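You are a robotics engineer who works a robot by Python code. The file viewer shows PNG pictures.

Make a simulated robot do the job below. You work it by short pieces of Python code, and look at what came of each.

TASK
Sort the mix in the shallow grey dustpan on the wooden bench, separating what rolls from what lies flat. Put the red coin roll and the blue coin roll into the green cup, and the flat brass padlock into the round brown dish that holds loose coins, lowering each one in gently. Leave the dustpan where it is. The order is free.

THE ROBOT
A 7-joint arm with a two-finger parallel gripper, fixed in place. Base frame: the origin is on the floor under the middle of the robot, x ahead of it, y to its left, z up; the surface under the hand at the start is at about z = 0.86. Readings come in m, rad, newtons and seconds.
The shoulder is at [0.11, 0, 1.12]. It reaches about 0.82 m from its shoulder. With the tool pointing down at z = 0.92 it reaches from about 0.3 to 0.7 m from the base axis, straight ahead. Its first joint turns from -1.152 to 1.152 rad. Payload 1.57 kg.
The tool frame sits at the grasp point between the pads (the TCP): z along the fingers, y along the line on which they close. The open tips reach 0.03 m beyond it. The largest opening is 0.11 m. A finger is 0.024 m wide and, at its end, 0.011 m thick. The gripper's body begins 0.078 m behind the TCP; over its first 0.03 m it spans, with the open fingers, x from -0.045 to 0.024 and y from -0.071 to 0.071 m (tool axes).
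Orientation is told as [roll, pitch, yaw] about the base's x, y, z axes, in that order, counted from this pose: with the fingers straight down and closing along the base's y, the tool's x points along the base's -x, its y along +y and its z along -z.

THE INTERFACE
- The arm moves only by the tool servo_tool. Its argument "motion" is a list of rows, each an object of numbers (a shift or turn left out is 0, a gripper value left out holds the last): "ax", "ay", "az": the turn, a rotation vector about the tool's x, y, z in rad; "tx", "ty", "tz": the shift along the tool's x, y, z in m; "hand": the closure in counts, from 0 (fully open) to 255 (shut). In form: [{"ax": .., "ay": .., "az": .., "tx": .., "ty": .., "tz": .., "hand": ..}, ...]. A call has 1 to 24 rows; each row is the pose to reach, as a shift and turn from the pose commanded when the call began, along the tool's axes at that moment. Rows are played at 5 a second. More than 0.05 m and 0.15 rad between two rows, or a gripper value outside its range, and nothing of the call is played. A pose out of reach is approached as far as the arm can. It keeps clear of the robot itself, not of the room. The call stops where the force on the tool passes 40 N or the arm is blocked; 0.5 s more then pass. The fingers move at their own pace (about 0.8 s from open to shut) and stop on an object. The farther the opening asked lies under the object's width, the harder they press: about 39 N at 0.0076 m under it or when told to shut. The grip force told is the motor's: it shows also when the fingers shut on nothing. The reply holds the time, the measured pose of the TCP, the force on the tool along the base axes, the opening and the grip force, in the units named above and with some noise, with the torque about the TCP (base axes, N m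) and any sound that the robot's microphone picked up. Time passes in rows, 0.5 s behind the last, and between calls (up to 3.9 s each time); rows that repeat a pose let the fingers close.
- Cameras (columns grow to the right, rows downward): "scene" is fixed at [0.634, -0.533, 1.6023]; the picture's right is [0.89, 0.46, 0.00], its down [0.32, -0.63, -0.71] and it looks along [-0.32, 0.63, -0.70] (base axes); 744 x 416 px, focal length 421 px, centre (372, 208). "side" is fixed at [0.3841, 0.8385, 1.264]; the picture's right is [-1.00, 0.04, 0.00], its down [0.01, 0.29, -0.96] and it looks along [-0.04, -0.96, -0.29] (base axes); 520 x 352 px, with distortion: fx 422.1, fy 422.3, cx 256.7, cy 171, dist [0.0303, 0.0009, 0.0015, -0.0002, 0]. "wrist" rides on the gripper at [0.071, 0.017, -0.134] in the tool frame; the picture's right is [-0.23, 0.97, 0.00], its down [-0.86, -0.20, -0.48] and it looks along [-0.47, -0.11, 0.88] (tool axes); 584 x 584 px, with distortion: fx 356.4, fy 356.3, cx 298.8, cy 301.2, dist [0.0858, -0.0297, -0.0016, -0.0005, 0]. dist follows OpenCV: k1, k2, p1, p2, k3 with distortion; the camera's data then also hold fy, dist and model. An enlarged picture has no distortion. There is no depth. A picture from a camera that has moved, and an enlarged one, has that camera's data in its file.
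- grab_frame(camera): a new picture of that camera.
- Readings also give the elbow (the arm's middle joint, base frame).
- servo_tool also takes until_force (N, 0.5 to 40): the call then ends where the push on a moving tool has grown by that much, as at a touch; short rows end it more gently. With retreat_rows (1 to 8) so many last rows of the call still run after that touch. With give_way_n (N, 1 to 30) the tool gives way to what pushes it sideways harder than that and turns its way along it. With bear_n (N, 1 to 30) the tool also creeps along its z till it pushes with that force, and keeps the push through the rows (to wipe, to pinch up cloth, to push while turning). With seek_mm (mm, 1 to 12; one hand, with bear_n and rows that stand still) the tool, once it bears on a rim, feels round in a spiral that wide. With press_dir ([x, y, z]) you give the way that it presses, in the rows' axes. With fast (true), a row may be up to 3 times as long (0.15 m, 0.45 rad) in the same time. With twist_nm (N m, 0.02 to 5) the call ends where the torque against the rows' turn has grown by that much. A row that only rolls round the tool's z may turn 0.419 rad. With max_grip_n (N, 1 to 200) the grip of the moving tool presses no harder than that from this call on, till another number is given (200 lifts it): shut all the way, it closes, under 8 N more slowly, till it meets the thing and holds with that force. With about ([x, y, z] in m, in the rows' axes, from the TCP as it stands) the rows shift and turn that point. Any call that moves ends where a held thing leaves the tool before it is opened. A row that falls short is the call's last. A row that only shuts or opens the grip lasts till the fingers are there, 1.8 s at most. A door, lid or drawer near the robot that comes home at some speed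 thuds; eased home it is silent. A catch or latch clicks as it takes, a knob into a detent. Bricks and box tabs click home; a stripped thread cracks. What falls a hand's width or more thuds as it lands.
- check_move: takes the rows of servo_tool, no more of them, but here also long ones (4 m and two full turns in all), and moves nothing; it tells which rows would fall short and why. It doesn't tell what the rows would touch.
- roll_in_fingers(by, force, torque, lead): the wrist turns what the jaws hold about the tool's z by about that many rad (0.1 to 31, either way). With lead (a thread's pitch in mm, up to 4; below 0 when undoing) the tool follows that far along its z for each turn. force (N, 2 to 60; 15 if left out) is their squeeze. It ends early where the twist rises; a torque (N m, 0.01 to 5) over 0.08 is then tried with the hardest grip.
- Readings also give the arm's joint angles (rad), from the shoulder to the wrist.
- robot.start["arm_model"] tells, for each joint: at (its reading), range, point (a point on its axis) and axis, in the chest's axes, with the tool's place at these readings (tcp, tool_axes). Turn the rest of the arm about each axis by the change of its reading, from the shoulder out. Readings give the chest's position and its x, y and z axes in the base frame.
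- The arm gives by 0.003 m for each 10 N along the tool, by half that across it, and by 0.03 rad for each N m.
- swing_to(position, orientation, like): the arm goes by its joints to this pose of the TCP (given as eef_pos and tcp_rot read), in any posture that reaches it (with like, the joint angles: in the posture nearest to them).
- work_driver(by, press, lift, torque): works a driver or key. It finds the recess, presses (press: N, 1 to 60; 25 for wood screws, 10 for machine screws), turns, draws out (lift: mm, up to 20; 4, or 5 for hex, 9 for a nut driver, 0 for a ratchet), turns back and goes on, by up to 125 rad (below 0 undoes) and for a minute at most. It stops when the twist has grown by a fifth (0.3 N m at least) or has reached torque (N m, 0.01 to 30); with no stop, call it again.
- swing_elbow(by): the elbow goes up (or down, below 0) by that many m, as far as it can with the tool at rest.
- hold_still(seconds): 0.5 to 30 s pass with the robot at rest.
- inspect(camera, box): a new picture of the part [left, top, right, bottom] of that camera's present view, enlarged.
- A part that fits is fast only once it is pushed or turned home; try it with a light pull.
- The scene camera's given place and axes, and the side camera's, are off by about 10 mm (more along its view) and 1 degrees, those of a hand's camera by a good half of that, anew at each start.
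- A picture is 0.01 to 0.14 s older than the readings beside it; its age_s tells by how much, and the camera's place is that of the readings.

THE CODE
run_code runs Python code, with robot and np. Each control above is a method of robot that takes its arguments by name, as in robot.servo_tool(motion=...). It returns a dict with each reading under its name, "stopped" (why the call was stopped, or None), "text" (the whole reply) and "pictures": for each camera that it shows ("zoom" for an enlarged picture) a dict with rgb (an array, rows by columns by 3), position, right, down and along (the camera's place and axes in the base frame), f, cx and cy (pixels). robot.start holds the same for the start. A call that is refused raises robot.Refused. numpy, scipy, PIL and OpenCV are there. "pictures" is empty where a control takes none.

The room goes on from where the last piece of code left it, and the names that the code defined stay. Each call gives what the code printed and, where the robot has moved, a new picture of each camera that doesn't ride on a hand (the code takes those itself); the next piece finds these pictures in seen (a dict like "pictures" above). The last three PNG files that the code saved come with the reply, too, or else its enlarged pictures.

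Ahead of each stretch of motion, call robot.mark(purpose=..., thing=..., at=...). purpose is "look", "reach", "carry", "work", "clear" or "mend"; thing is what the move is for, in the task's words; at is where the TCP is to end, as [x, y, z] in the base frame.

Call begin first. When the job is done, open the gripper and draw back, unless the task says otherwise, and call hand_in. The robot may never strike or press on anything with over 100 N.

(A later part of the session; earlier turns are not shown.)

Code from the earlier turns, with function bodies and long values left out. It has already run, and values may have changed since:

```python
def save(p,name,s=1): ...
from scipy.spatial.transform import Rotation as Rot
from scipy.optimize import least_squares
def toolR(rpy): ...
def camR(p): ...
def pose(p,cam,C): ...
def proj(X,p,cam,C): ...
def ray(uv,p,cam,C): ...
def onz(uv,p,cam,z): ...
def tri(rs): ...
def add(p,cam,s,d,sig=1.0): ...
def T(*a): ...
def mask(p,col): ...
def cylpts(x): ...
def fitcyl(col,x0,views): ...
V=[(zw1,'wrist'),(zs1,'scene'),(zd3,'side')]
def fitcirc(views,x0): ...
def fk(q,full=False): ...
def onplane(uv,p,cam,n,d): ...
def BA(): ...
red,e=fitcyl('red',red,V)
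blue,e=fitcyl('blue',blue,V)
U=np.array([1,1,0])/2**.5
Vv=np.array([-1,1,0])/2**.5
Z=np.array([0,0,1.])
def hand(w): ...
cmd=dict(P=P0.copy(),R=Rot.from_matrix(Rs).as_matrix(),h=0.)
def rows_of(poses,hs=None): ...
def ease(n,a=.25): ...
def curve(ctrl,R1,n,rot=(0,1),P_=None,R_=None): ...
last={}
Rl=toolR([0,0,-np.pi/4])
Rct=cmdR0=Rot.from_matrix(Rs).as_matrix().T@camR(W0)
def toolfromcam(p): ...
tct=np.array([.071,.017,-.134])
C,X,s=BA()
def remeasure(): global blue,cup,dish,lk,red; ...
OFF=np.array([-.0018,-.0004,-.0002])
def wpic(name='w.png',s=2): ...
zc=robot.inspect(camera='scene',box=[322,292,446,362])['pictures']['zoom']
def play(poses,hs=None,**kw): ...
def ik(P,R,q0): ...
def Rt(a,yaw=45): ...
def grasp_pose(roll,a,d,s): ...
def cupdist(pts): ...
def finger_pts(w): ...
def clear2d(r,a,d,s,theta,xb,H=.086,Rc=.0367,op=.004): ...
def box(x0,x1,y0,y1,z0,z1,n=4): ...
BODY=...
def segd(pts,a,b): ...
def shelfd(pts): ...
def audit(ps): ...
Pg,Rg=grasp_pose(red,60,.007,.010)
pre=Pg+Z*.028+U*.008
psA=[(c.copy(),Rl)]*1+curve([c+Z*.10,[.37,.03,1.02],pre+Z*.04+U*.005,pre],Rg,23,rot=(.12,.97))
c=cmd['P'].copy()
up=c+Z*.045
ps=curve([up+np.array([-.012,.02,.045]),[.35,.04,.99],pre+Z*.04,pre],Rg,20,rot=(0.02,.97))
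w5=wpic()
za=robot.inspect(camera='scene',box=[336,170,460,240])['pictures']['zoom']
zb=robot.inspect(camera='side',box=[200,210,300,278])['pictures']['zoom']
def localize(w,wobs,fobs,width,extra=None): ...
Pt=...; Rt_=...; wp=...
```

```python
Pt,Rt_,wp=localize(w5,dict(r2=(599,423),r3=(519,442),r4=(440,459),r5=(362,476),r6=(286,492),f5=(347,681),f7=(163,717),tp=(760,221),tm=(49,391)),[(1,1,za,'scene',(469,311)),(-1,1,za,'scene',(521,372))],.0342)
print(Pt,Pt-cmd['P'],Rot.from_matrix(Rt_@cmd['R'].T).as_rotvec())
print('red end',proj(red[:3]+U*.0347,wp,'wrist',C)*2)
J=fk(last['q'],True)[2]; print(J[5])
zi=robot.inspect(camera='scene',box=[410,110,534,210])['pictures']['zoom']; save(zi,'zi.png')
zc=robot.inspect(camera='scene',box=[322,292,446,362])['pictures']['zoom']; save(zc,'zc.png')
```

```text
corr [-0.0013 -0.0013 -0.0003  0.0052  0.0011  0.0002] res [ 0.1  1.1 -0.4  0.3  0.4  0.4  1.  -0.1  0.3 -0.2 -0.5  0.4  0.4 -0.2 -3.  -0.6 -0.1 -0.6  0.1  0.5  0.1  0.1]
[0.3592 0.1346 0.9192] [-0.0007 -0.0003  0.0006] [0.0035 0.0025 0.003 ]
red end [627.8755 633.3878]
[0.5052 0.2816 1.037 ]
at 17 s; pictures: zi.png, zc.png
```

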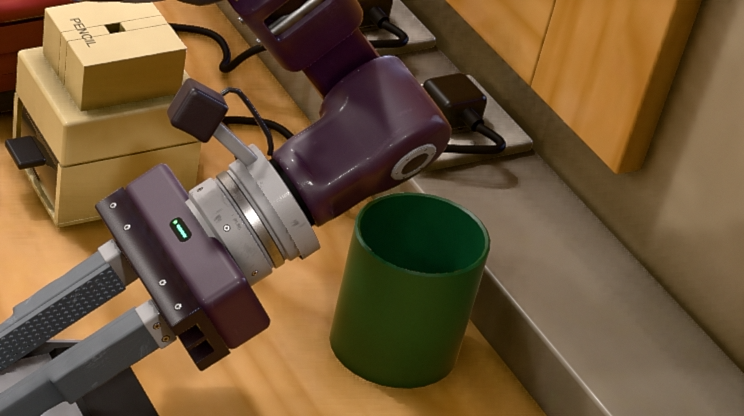

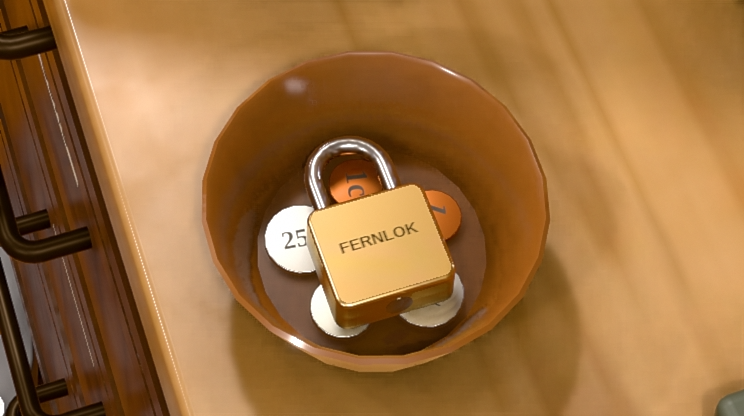

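```python
goal=Pg-(Pt-cmd['P'])
ps=curve([goal],Rg,5); ps+=[ps[-1]]*2
r=play(ps,[hand(.034)]*6+[255.],max_grip_n=35)
w6=wpic()
za=robot.inspect(camera='scene',box=[336,170,460,240])['pictures']['zoom']; save(za,'za.png',2)
zb=robot.inspect(camera='side',box=[200,220,300,288])['pictures']['zoom']; save(zb,'zb.png',2)
```

```text
clock: 19.4
eef_pos: [0.3561, 0.1294, 0.8906]
tcp_rot: [-0.007, 1.048, 0.785]
ft_force: [-0.4, -0.7, 0.2]
mean force: [0.02, 0.1, 0.2]
ft_torque: [-0.01, -0.01, 0.01]
gripper_width: 0.0179
grasp_force: 30.8
joint angles: [-0.401, 1.267, 0.552, 1.44, -0.419, 1.658, 0.349]
elbow: [0.4044, 0.1407, 1.1988]
joints allow a turn about the tool's z of: [3.665, -3.84]
err [-0.0006 -0.0006  0.0004] [-0.003  -0.0019  0.0053]
camTCP [0.3561 0.1309 0.8896] cmd [0.3549 0.1296 0.89  ]
at 19 s; pictures: scene, side, w.png, za.png, zb.png
```

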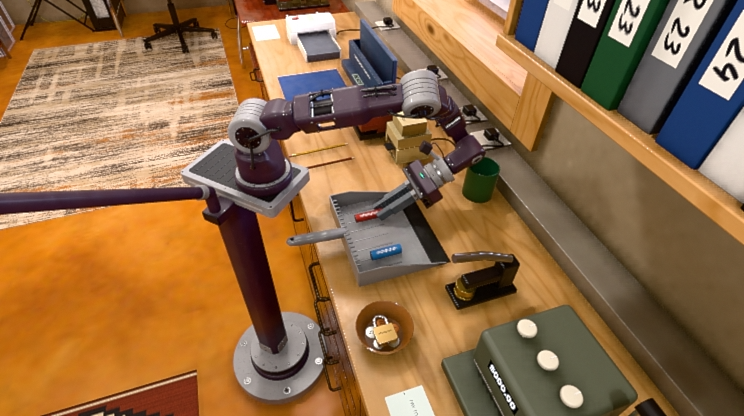

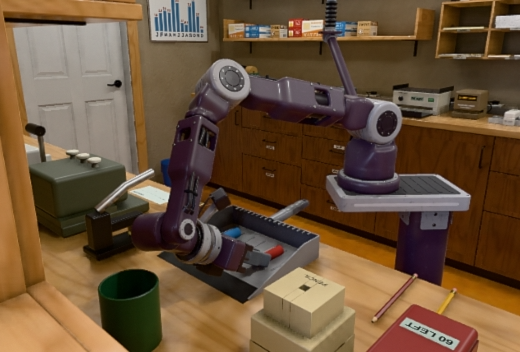

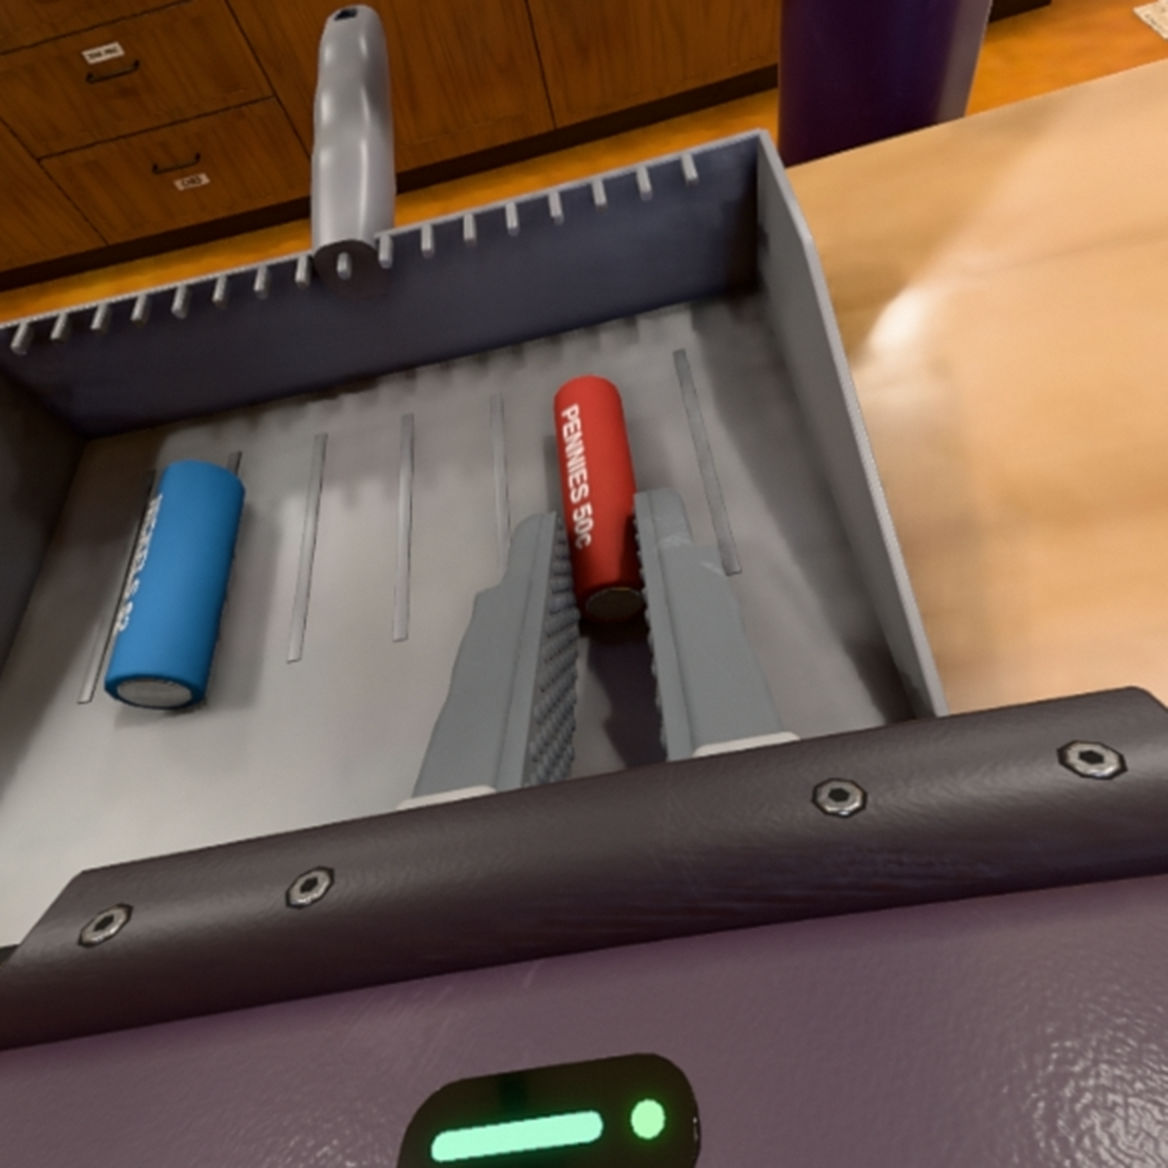

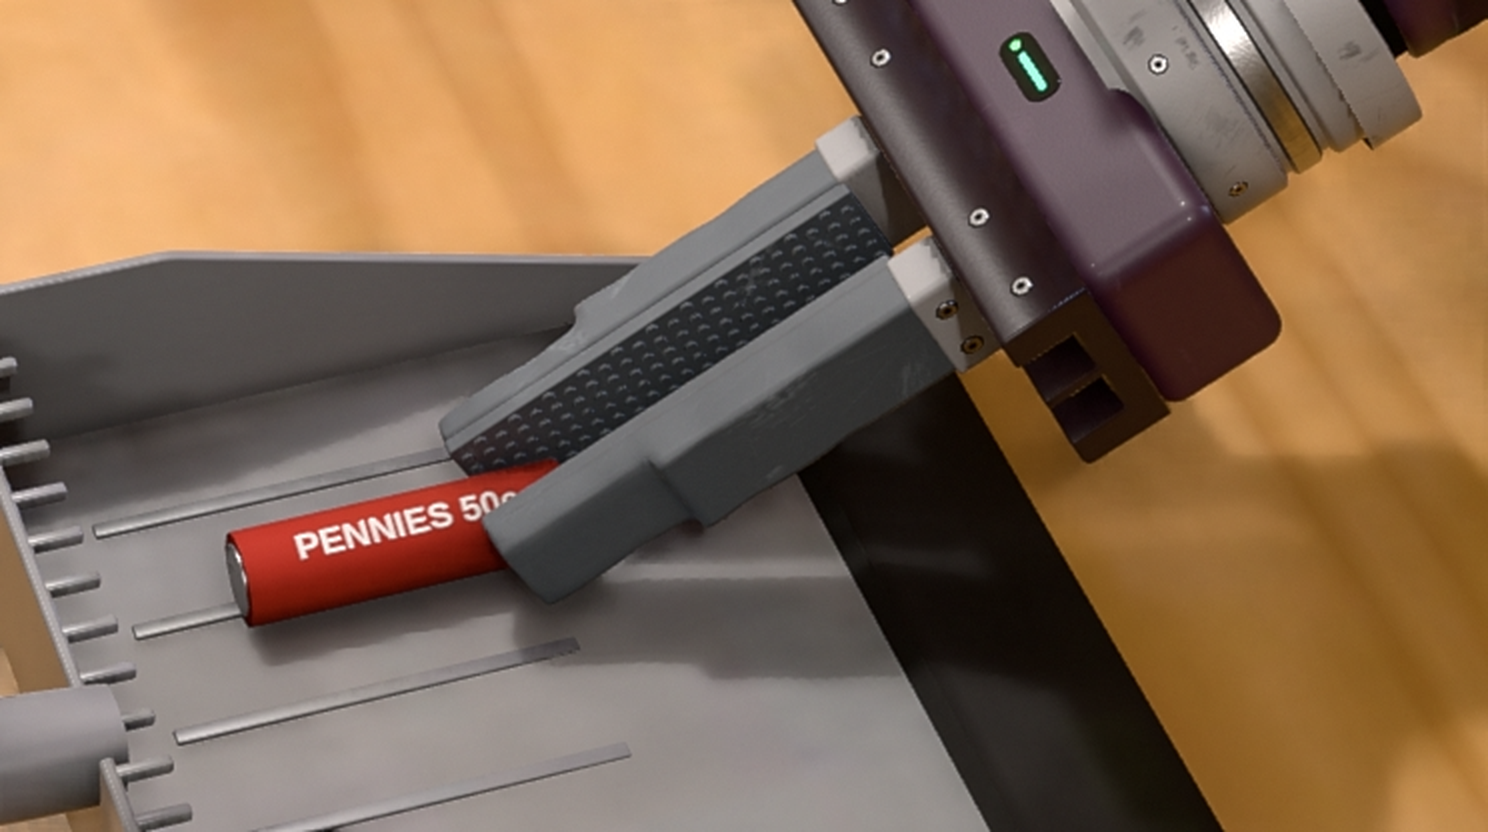

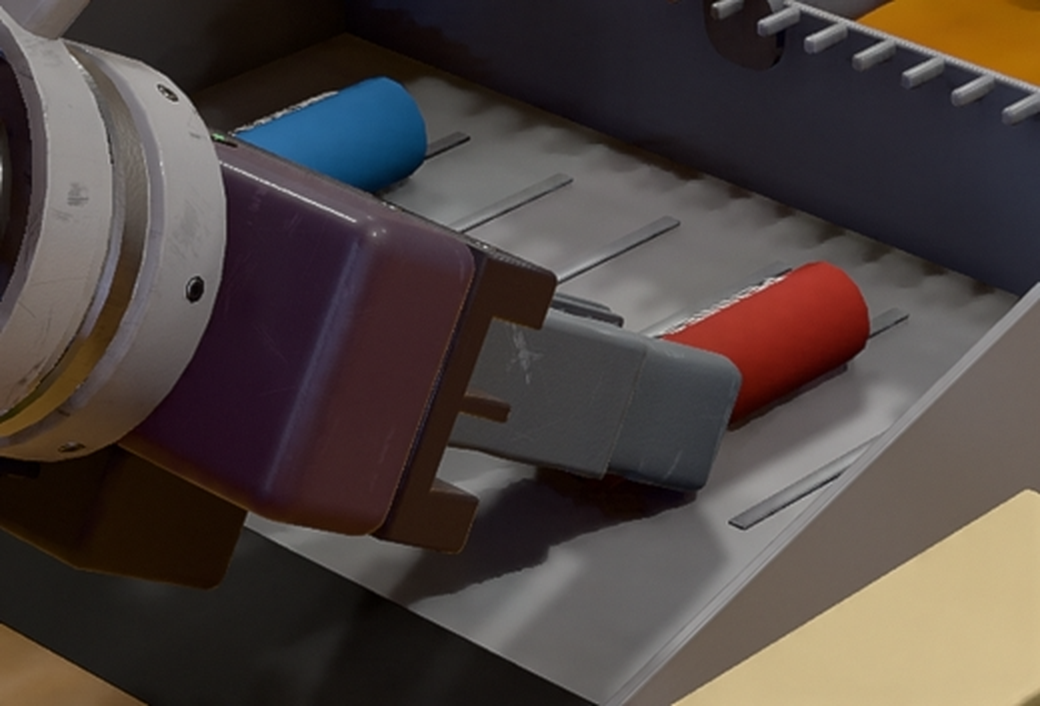

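```python
Pt,Rt_,wp=localize(w6,dict(r3=(496,395),r4=(407,414),r5=(321,434),r6=(235,452),f5=(293,661),f4=(400,639),f7=(84,702),f1=(733,573),tp=(765,129)),[(1,1,za,'scene',(449,453))],.018)
print(Pt-cmd['P'])
inh=dict(c=Rt_.T@(red[:3]-Pt),a=Rt_.T@U,r=.0098); print(inh)
YAW=36; E=np.array([np.cos(np.radians(YAW)),np.sin(np.radians(YAW)),0])
def place_pose(R,xb,zb):
    bot=R@(inh['c']-inh['a']*.0347)
    return np.r_[cup[:2],zb]+E*xb-bot
Rp=Rt(-32,YAW); hov=place_pose(Rp,.021,cup[2]+.008); fin=place_pose(Rp,.021,.864); print(hov,fin)
c=cmd['P']
ps=curve([c+Z*.11,hov+Z*.035-E*.07,hov+Z*.03,hov],Rp,21,rot=(.07,.85))
audit(ps)
for P,R in ps:
    b=P+R@(inh['c']-inh['a']*.0347); print(b,round(cupdist(b),3))
```

```text
corr [-0.0011 -0.0016  0.0002  0.0043  0.0055 -0.0015] res [-0.5 -0.1  0.8  0.6  0.5 -0.2  0.3 -0.1  0.2 -0.3 -0.3  0.8 -0.3 -0.2  0.2  0.4 -0.8 -0.7  0.2 -0.1]
[ 0.0001 -0.0004 -0.0002]
{'c': array([0.0074, 0.0006, 0.0474]), 'a': array([-0.4991, -0.0018, -0.8665]), 'r': 0.0098}
[0.533  0.3149 1.0356] [0.533  0.3149 0.9428]
[0.3549 0.1297 0.8924] step 0.002 0.000 e 0.00 q4 1.45 q5 -0.41 q6 1.65 press 0.198 cup 0.025 wall 0.026 shelf(body) 0.242 shelf(arm axis) 0.147 minz 0.867
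[0.355  0.1298 0.8985] step 0.006 0.000 e 0.00 q4 1.46 q5 -0.41 q6 1.66 press 0.198 cup 0.028 wall 0.026 shelf(body) 0.237 shelf(arm axis) 0.145 minz 0.873
[0.3554 0.1303 0.9102] step 0.012 0.000 e 0.00 q4 1.47 q5 -0.40 q6 1.68 press 0.198 cup 0.035 wall 0.026 shelf(body) 0.226 shelf(arm axis) 0.142 minz 0.885
[0.3569 0.132  0.9277] step 0.018 0.065 e 0.00 q4 1.53 q5 -0.39 q6 1.64 press 0.198 cup 0.061 wall 0.028 shelf(body) 0.199 shelf(arm axis) 0.133 minz 0.901
[0.3603 0.136  0.9489] step 0.022 0.121 e 0.00 q4 1.62 q5 -0.38 q6 1.55 press 0.198 cup 0.096 wall 0.040 shelf(body) 0.155 shelf(arm axis) 0.120 minz 0.920
[0.3659 0.1428 0.9702] step 0.023 0.128 e 0.00 q4 1.68 q5 -0.37 q6 1.47 press 0.200 cup 0.117 wall 0.058 shelf(body) 0.114 shelf(arm axis) 0.110 minz 0.939
[0.3739 0.1522 0.9897] step 0.023 0.128 e 0.00 q4 1.72 q5 -0.37 q6 1.40 press 0.207 cup 0.131 wall 0.079 shelf(body) 0.076 shelf(arm axis) 0.101 minz 0.957
[0.3841 0.1643 1.0066] step 0.023 0.128 e 0.00 q4 1.74 q5 -0.36 q6 1.33 press 0.217 cup 0.142 wall 0.099 shelf(body) 0.048 shelf(arm axis) 0.094 minz 0.973
[0.396  0.1785 1.0205] step 0.023 0.128 e 0.00 q4 1.76 q5 -0.37 q6 1.25 press 0.229 cup 0.153 wall 0.118 shelf(body) 0.034 shelf(arm axis) 0.090 minz 0.987
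[0.4092 0.1941 1.0312] step 0.023 0.128 e 0.00 q4 1.77 q5 -0.38 q6 1.16 press 0.240 cup 0.136 wall 0.134 shelf(body) 0.033 shelf(arm axis) 0.089 minz 0.998
[0.4232 0.2106 1.0396] step 0.023 0.128 e 0.00 q4 1.79 q5 -0.40 q6 1.05 press 0.244 cup 0.117 wall 0.147 shelf(body) 0.035 shelf(arm axis) 0.091 minz 1.007
[0.4374 0.2271 1.0473] step 0.023 0.128 e 0.00 q4 1.82 q5 -0.43 q6 0.93 press 0.248 cup 0.102 wall 0.160 shelf(body) 0.039 shelf(arm axis) 0.097 minz 1.016
[0.4521 0.2436 1.0544] step 0.023 0.128 e 0.00 q4 1.86 q5 -0.47 q6 0.79 press 0.253 cup 0.093 wall 0.174 shelf(body) 0.043 shelf(arm axis) 0.103 minz 1.022
[0.4672 0.2599 1.0607] step 0.023 0.128 e 0.00 q4 1.91 q5 -0.53 q6 0.64 press 0.257 cup 0.090 wall 0.189 shelf(body) 0.049 shelf(arm axis) 0.109 minz 1.028
[0.4832 0.2759 1.0658] step 0.023 0.128 e 0.00 q4 1.96 q5 -0.63 q6 0.47 press 0.260 cup 0.087 wall 0.207 shelf(body) 0.055 shelf(arm axis) 0.114 minz 1.033
[0.5004 0.2911 1.0682] step 0.023 0.128 e 0.00 q4 2.02 q5 -0.76 q6 0.25 press 0.264 cup 0.088 wall 0.226 shelf(body) 0.059 shelf(arm axis) 0.119 minz 1.036
[0.5176 0.3038 1.0648] step 0.022 0.018 e 0.00 q4 1.95 q5 -0.78 q6 0.25 press 0.265 cup 0.084 wall 0.238 shelf(body) 0.051 shelf(arm axis) 0.110 minz 1.033
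[0.5288 0.3119 1.0546] step 0.017 0.000 e 0.00 q4 1.90 q5 -0.79 q6 0.24 press 0.260 cup 0.074 wall 0.240 shelf(body) 0.048 shelf(arm axis) 0.107 minz 1.023
[0.5323 0.3145 1.0439] step 0.012 0.000 e 0.00 q4 1.90 q5 -0.81 q6 0.20 press 0.255 cup 0.063 wall 0.231 shelf(body) 0.050 shelf(arm axis) 0.109 minz 1.012
[0.5329 0.3149 1.038 ] step 0.006 0.000 e 0.00 q4 1.91 q5 -0.81 q6 0.18 press 0.252 cup 0.057 wall 0.225 shelf(body) 0.052 shelf(arm axis) 0.112 minz 1.006
[0.533  0.3149 1.0356] step 0.002 0.000 e 0.00 q4 1.91 q5 -0.82 q6 0.17 press 0.251 cup 0.055 wall 0.223 shelf(body) 0.053 shelf(arm axis) 0.113 minz 1.004
every row is in reach
[0.2983 0.0739 0.875 ] 0.296
[0.2984 0.074  0.8811] 0.296
[0.2988 0.0745 0.8929] 0.295
[0.301  0.0774 0.9052] 0.291
[0.3064 0.084  0.9172] 0.283
[0.3151 0.0943 0.9293] 0.269
[0.327  0.108  0.9402] 0.251
[0.342  0.1249 0.9493] 0.229
[0.3595 0.1445 0.9563] 0.203
[0.3789 0.166  0.9612] 0.174
[0.3996 0.1888 0.9649] 0.144
[0.4211 0.2119 0.9691] 0.113
[0.4434 0.235  0.974 ] 0.083
[0.4663 0.2581 0.9795] 0.056
[0.4902 0.2808 0.9849] 0.039
[0.5152 0.3025 0.9891] 0.04
[0.5335 0.3161 0.9861] 0.037
[0.5447 0.3242 0.9758] 0.027
[0.5483 0.3268 0.9651] 0.016
[0.5488 0.3272 0.9592] 0.01
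[0.5489 0.3272 0.9568] 0.008
at 19 s; pictures: scene, side
```

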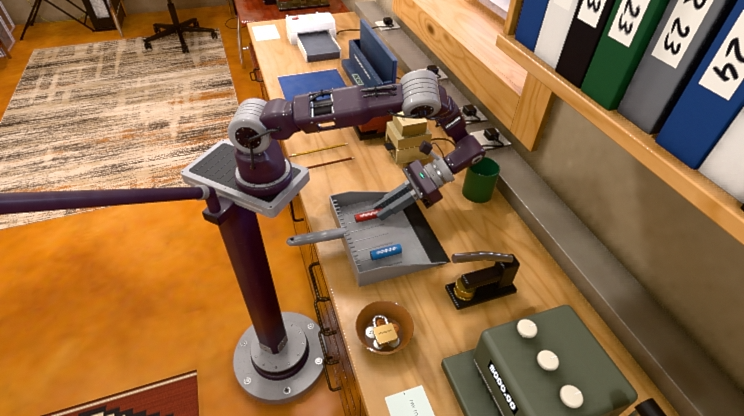

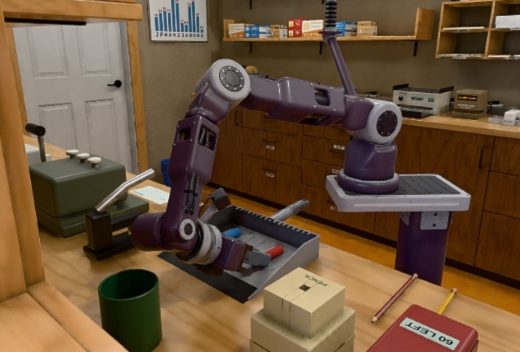

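```python
ps=curve([c+Z*.10+Vv*.012,hov+Z*.022-E*.10+Vv*.035,hov+Z*.022,hov],Rp,22,rot=(.06,.78))
def audit2(ps):
    q=last['q'].copy(); pr=(cmd['P'],cmd['R']); out=[]
    for P,R in ps:
        q,e=ik(P,R,q); J=fk(q,True)[2]; B=BODY@R.T+P; arm=np.linspace(J[3],J[5],10)
        wall=min(segd(B,X['tm'],X['tp']),segd(B,X['tm'],X['tm']+U*.055),segd(B,X['tm']+U*.055,X['lm']),segd(B,X['tp'],X['tp']+U*.055),segd(B,X['tp']+U*.055,X['lp']))
        b=P+R@(inh['c']-inh['a']*.0347)
        out.append([-np.linalg.norm(P-pr[0]),-Rot.from_matrix(pr[1].T@R).magnitude(),-e,segd(B,[.566,-.04,1.0],[.657,.05,.96]),cupdist(B),wall,shelfd(B),shelfd(arm),B[:,2].min(),b[2],cupdist(b),segd(B,[.303,.388,.86],[.303,.388,.985])]); pr=(P,R)
    o=dict(zip('step turn ikerr press cup wall shelfB shelfArm minz rollz rollcup sharpener'.split(),np.round(np.abs(np.min(out,0)),3).tolist())); print(o)
    t=robot.check_move(motion=rows_of(ps))['text']; print(t); o['ok']='every row is in reach' in t; return o
o=audit2(ps)
assert o['ok'] and o['turn']<.149 and o['shelfB']>.045 and o['shelfArm']>.1
robot.mark(purpose='carry',thing='red coin roll',at=[float(x) for x in fin-OFF])
r=play(ps)
w7=wpic()
za=robot.inspect(camera='scene',box=[410,100,570,210])['pictures']['zoom']; save(za,'za.png',2)
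zb=robot.inspect(camera='side',box=[40,175,230,305])['pictures']['zoom']; save(zb,'zb.png',2)
```

```text
{'step': 0.022, 'turn': 0.132, 'ikerr': 0.002, 'press': 0.198, 'cup': 0.025, 'wall': 0.022, 'shelfB': 0.051, 'shelfArm': 0.111, 'minz': 0.867, 'rollz': 0.875, 'rollcup': 0.008, 'sharpener': 0.144}
every row is in reach
clock: 21.6
eef_pos: [0.3693, 0.1743, 0.9999]
tcp_rot: [-0.03, 0.445, 0.717]
ft_force: [-0.6, -0.2, -0.7]
ft_torque: [0.01, 0.04, 0.01]
gripper_width: 0.0016
grasp_force: 0.0
joint angles: [-0.3, 0.691, 0.679, 1.812, -0.36, 1.251, 0.428]
elbow: [0.3248, 0.0822, 1.364]
joints allow a turn about the tool's z of: [3.316, -4.189]
stopped in row 9: the held thing left the tool; the commanded pose is now the measured one
err [-0.0004 -0.0003  0.0006] [0.0045 0.0011 0.0009]
camTCP [0.368  0.1744 0.9999] cmd [0.3679 0.1742 0.9991]
at 22 s; pictures: scene, side, w.png, za.png, zb.png
```

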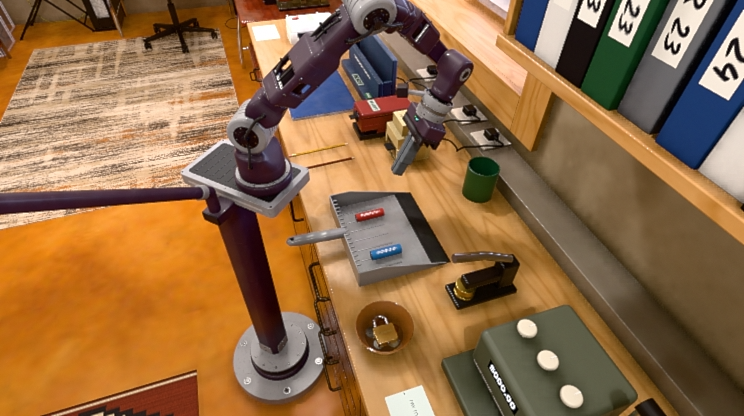

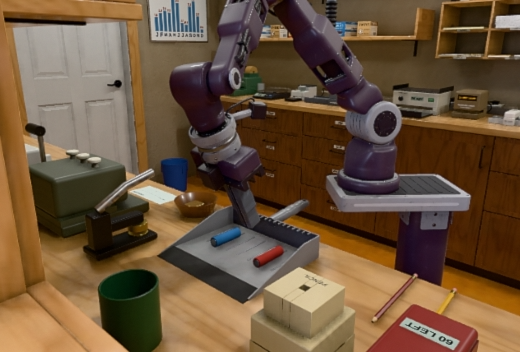

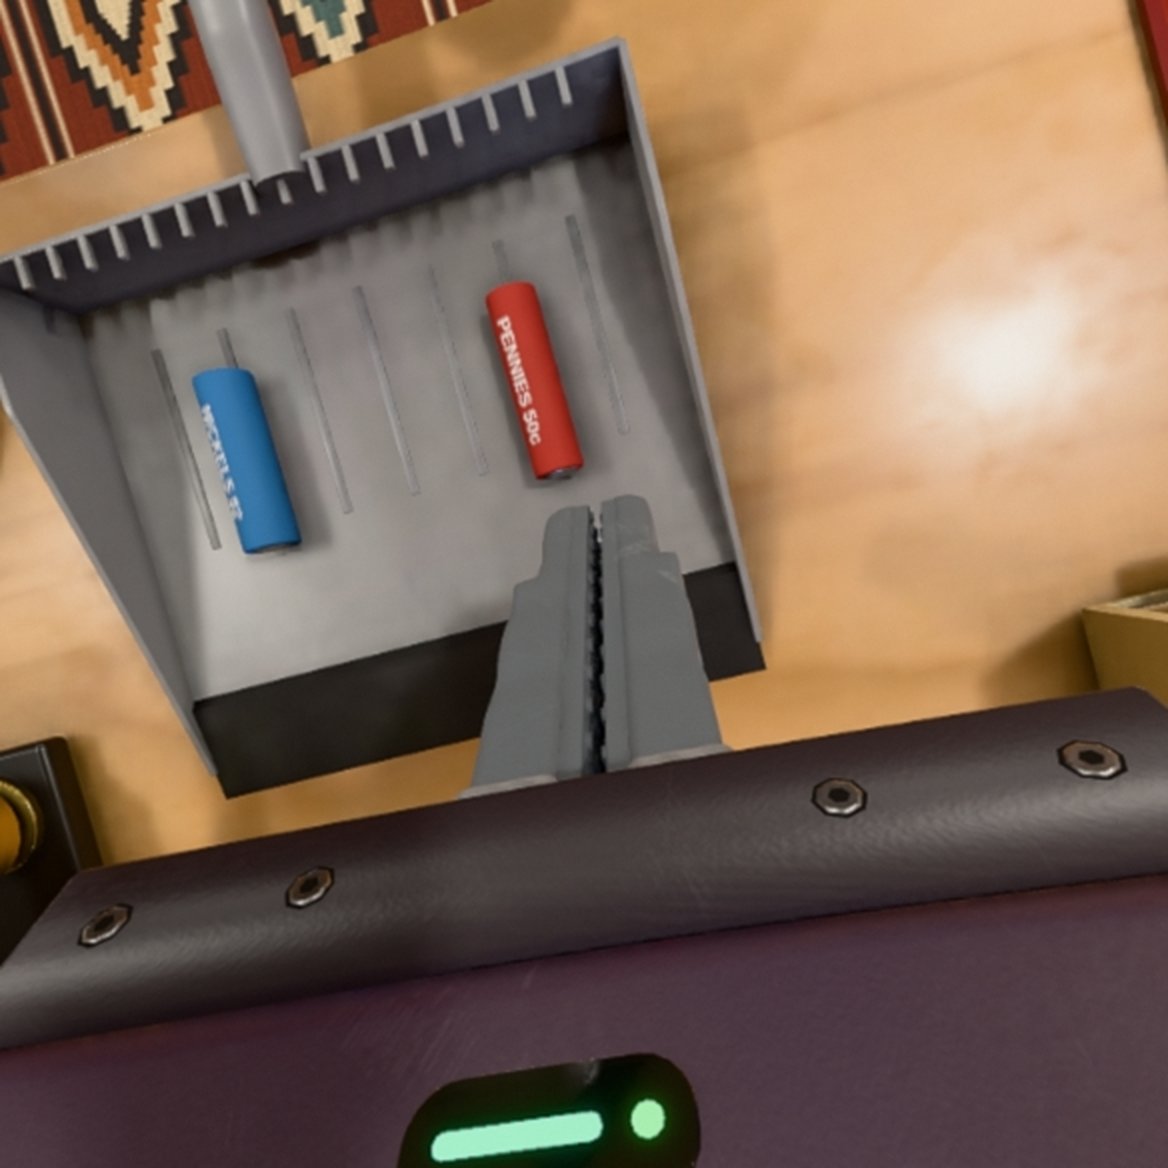

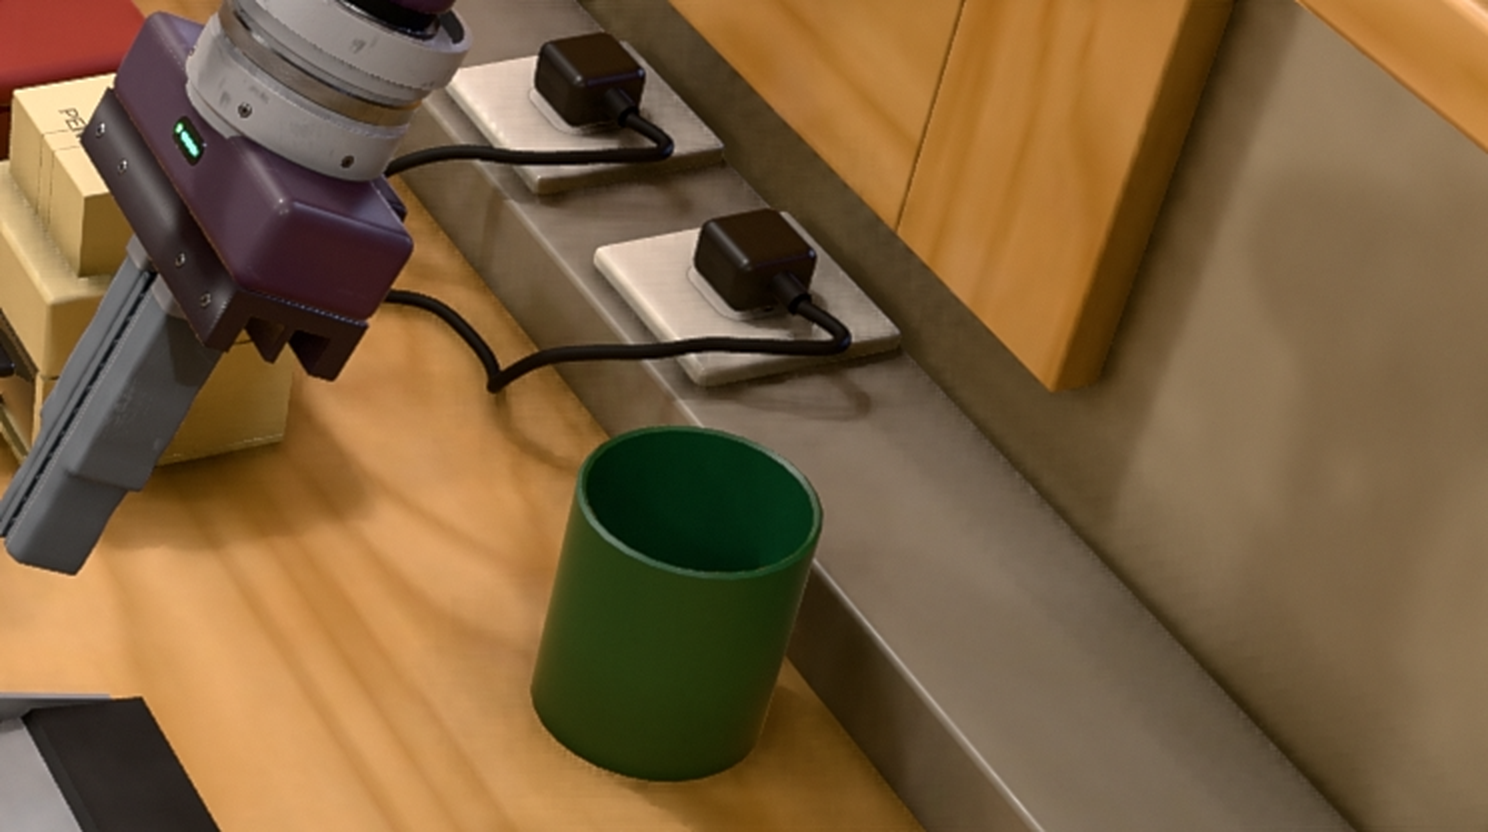

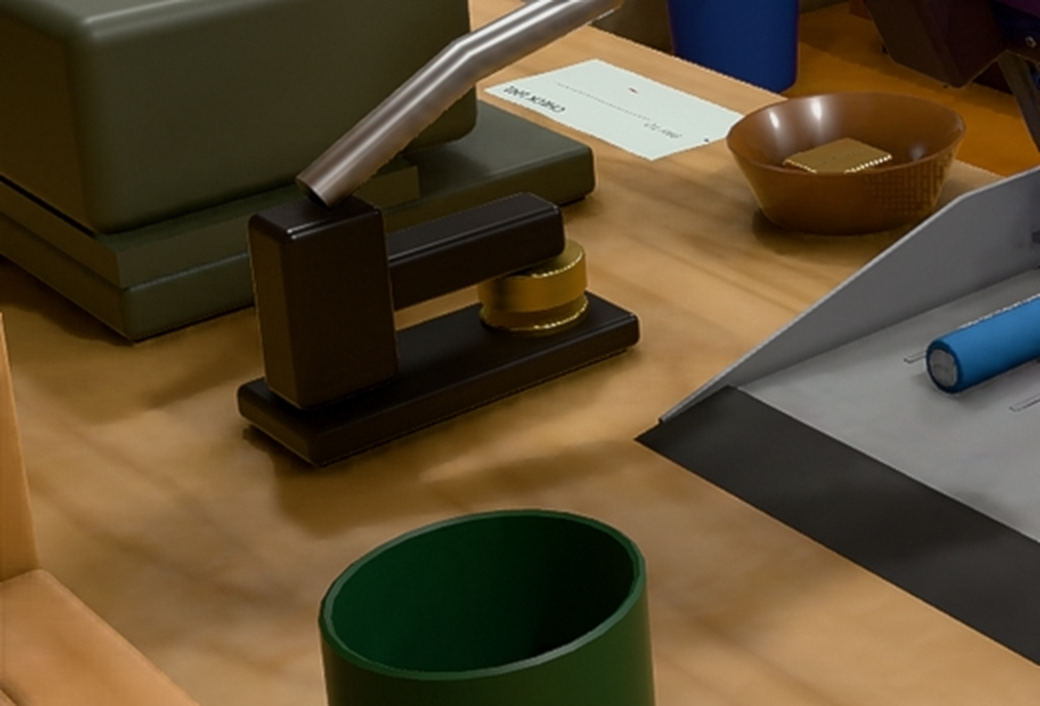

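```python
cmd['P'],cmd['R']=last['P'].copy(),last['R'].copy()
zs4=robot.inspect(camera='scene',box=[316,198,440,268])['pictures']['zoom']; save(zs4,'zs4.png',2)
zd4=robot.inspect(camera='side',box=[204,214,292,274])['pictures']['zoom']; save(zd4,'zd4.png',2)
zw4=robot.inspect(camera='wrist',box=[230,130,390,290])['pictures']['zoom']; save(zw4,'zw4.png',2)
V2=[(zs4,'scene'),(zd4,'side')]
print(red,fitcyl('red',red,V[1:]),fitcyl('red',red,V2),sep='\n'); print(blue,fitcyl('blue',blue,V2),sep='\n')
print(r.keys())
```

```text
[0.3229 0.098  0.8725 0.7858 0.0694 0.0098]
(array([0.323 , 0.0982, 0.8725, 0.7846, 0.0692, 0.0099]), np.float64(0.5113206584074895))
(array([0.3231, 0.1005, 0.8726, 0.802 , 0.0692, 0.0099]), np.float64(0.49858145673767124))
[0.4078 0.0129 0.8733 0.7841 0.0693 0.0108]
(array([0.4078, 0.0129, 0.8734, 0.7843, 0.0694, 0.0108]), np.float64(0.45501283530472847))
dict_keys(['stopped', 'text', 'clock', 'eef_pos', 'tcp_rot', 'ft_force', 'ft_torque', 'gripper_width', 'grasp_force', 'joint angles', 'elbow', "joints allow a turn about the tool's z of", 'chest position', 'chest axes', 'stopped in row 9', 'pictures'])
at 22 s; pictures: zs4.png, zd4.png, zw4.png
```

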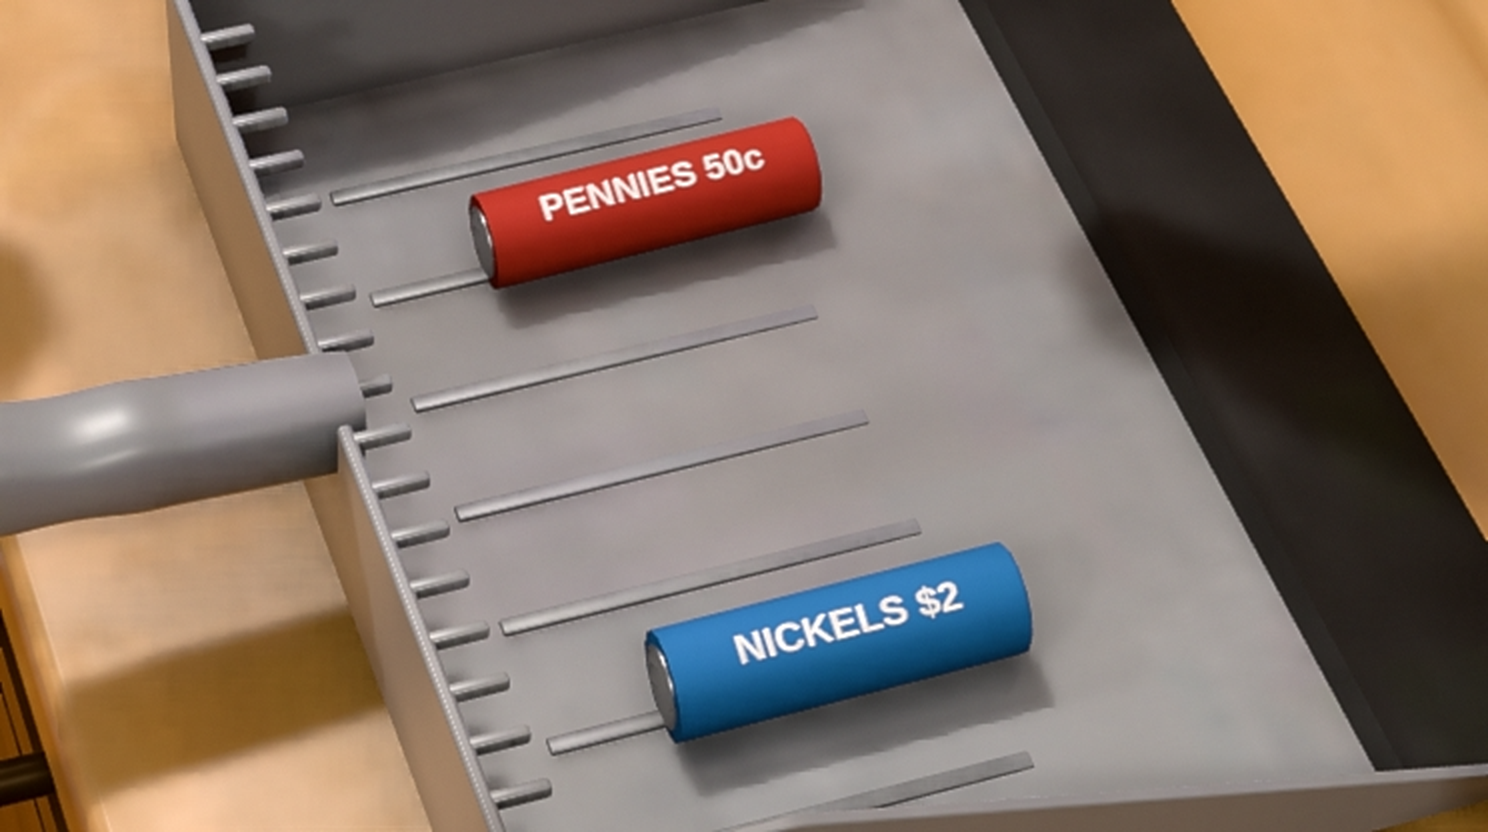

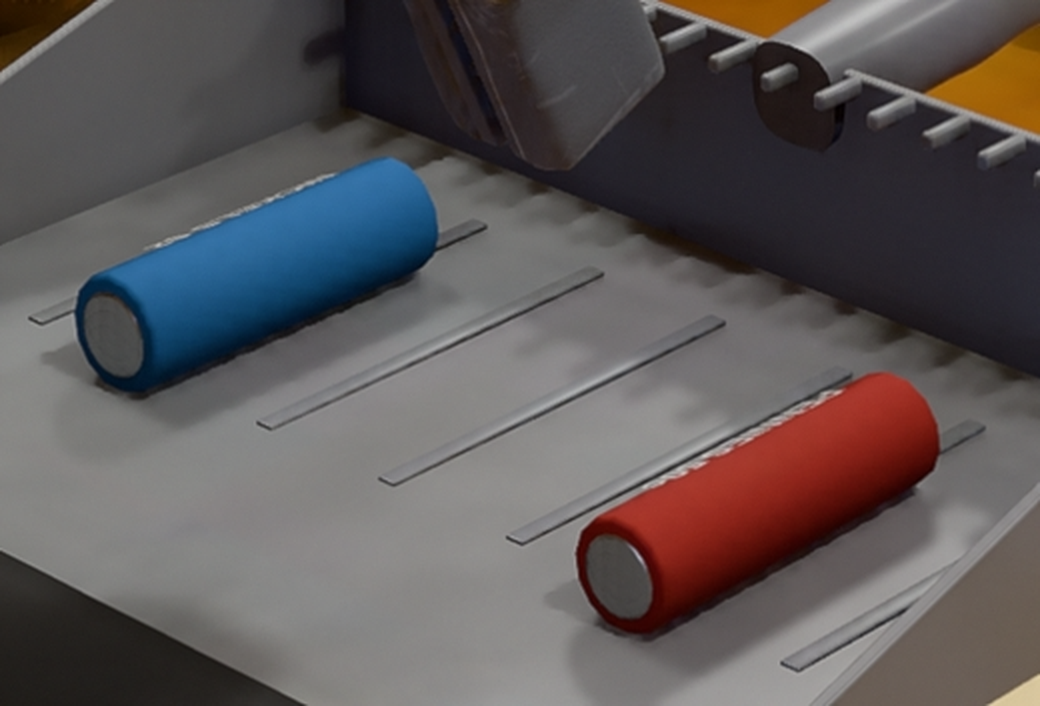

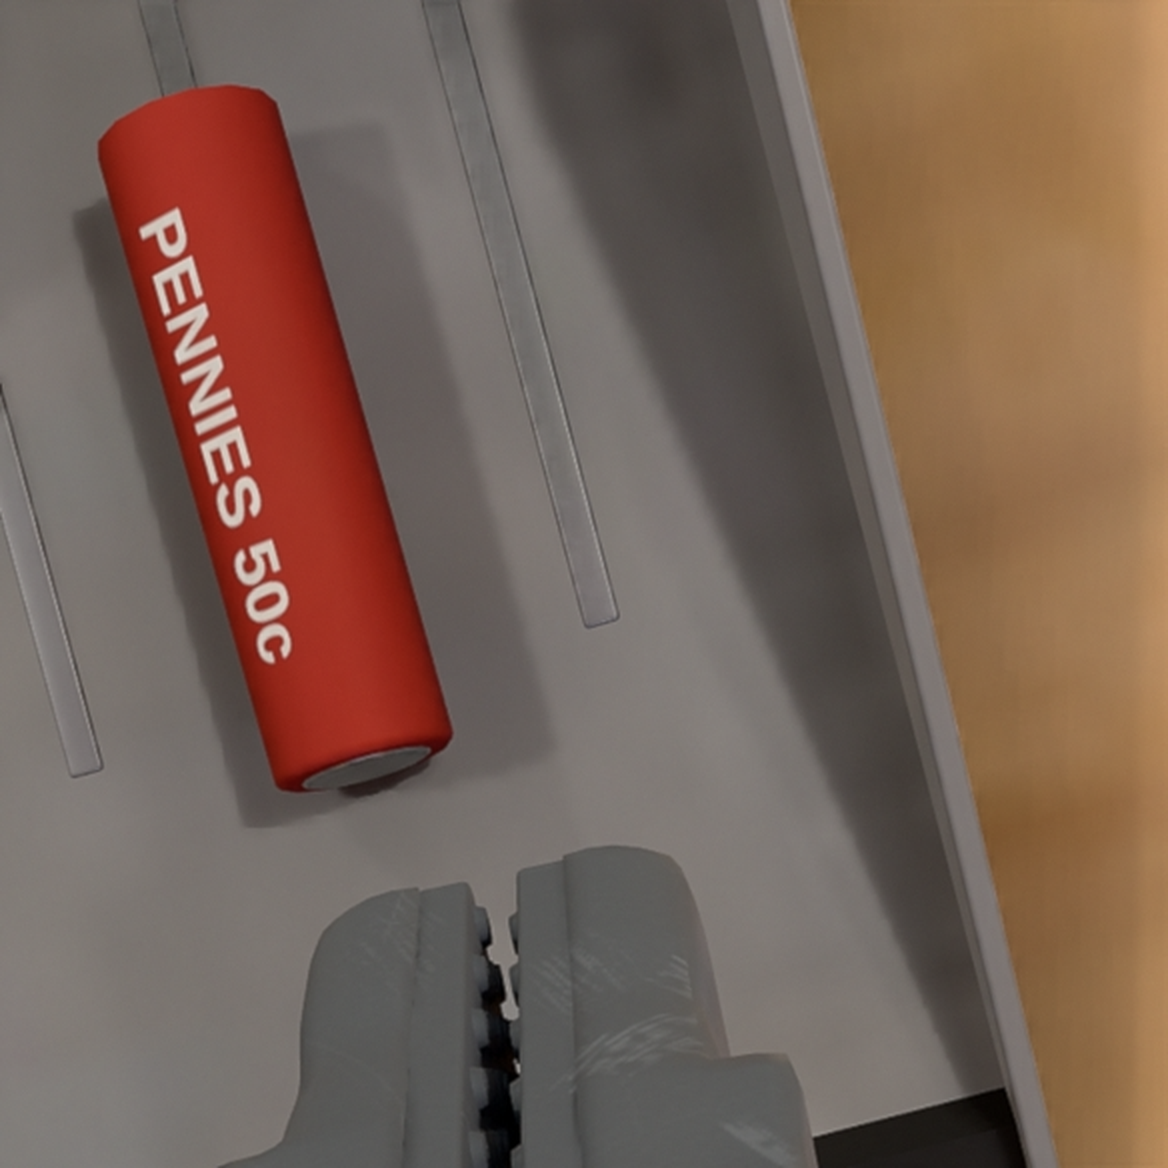

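```python
red=fitcyl('red',red,V2)[0]; red[:2]-=[.0001,.0002]; red[2]=.8725
Pg,Rg=grasp_pose(red,60,.008,.037)
goal=Pg+np.array([0.0002,.0003,0])
ps=curve([goal+Z*.05+U*.012,goal],Rg,10,rot=(0,.85)); 
o=audit2(ps); assert o['ok'] and o['turn']<.149
ps+=[ps[-1]]*2
robot.mark(purpose='mend',thing='red coin roll',at=[float(x) for x in goal-OFF])
r=play(ps,[hand(.036)]*11+[255.],max_grip_n=28)
w8=wpic()
za=robot.inspect(camera='scene',box=[336,170,460,240])['pictures']['zoom']; save(za,'za.png',2)
zb=robot.inspect(camera='side',box=[210,225,298,285])['pictures']['zoom']; save(zb,'zb.png',2)
```

```text
{'step': 0.017, 'turn': 0.093, 'ikerr': 0.0, 'press': 0.201, 'cup': 0.039, 'wall': 0.023, 'shelfB': 0.066, 'shelfArm': 0.111, 'minz': 0.864, 'rollz': 0.872, 'rollcup': 0.235, 'sharpener': 0.146}
every row is in reach
clock: 25.5
eef_pos: [0.3369, 0.1134, 0.8888]
tcp_rot: [-0.003, 1.047, 0.8]
ft_force: [1.2, 0.0, -0.2]
mean force: [-0.02, -0.15, 0.3]
ft_torque: [-0.03, -0.01, -0.01]
gripper_width: 0.0181
grasp_force: 23.8
joint angles: [-0.389, 1.225, 0.534, 1.593, -0.415, 1.555, 0.367]
elbow: [0.4078, 0.1372, 1.2117]
joints allow a turn about the tool's z of: [3.491, -3.84]
err [-0.     0.    -0.001] [-0.0009 -0.0012  0.0006]
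camTCP [0.3369 0.1129 0.8882] cmd [0.3351 0.113  0.8896]
at 26 s; pictures: scene, side, w.png, za.png, zb.png
```

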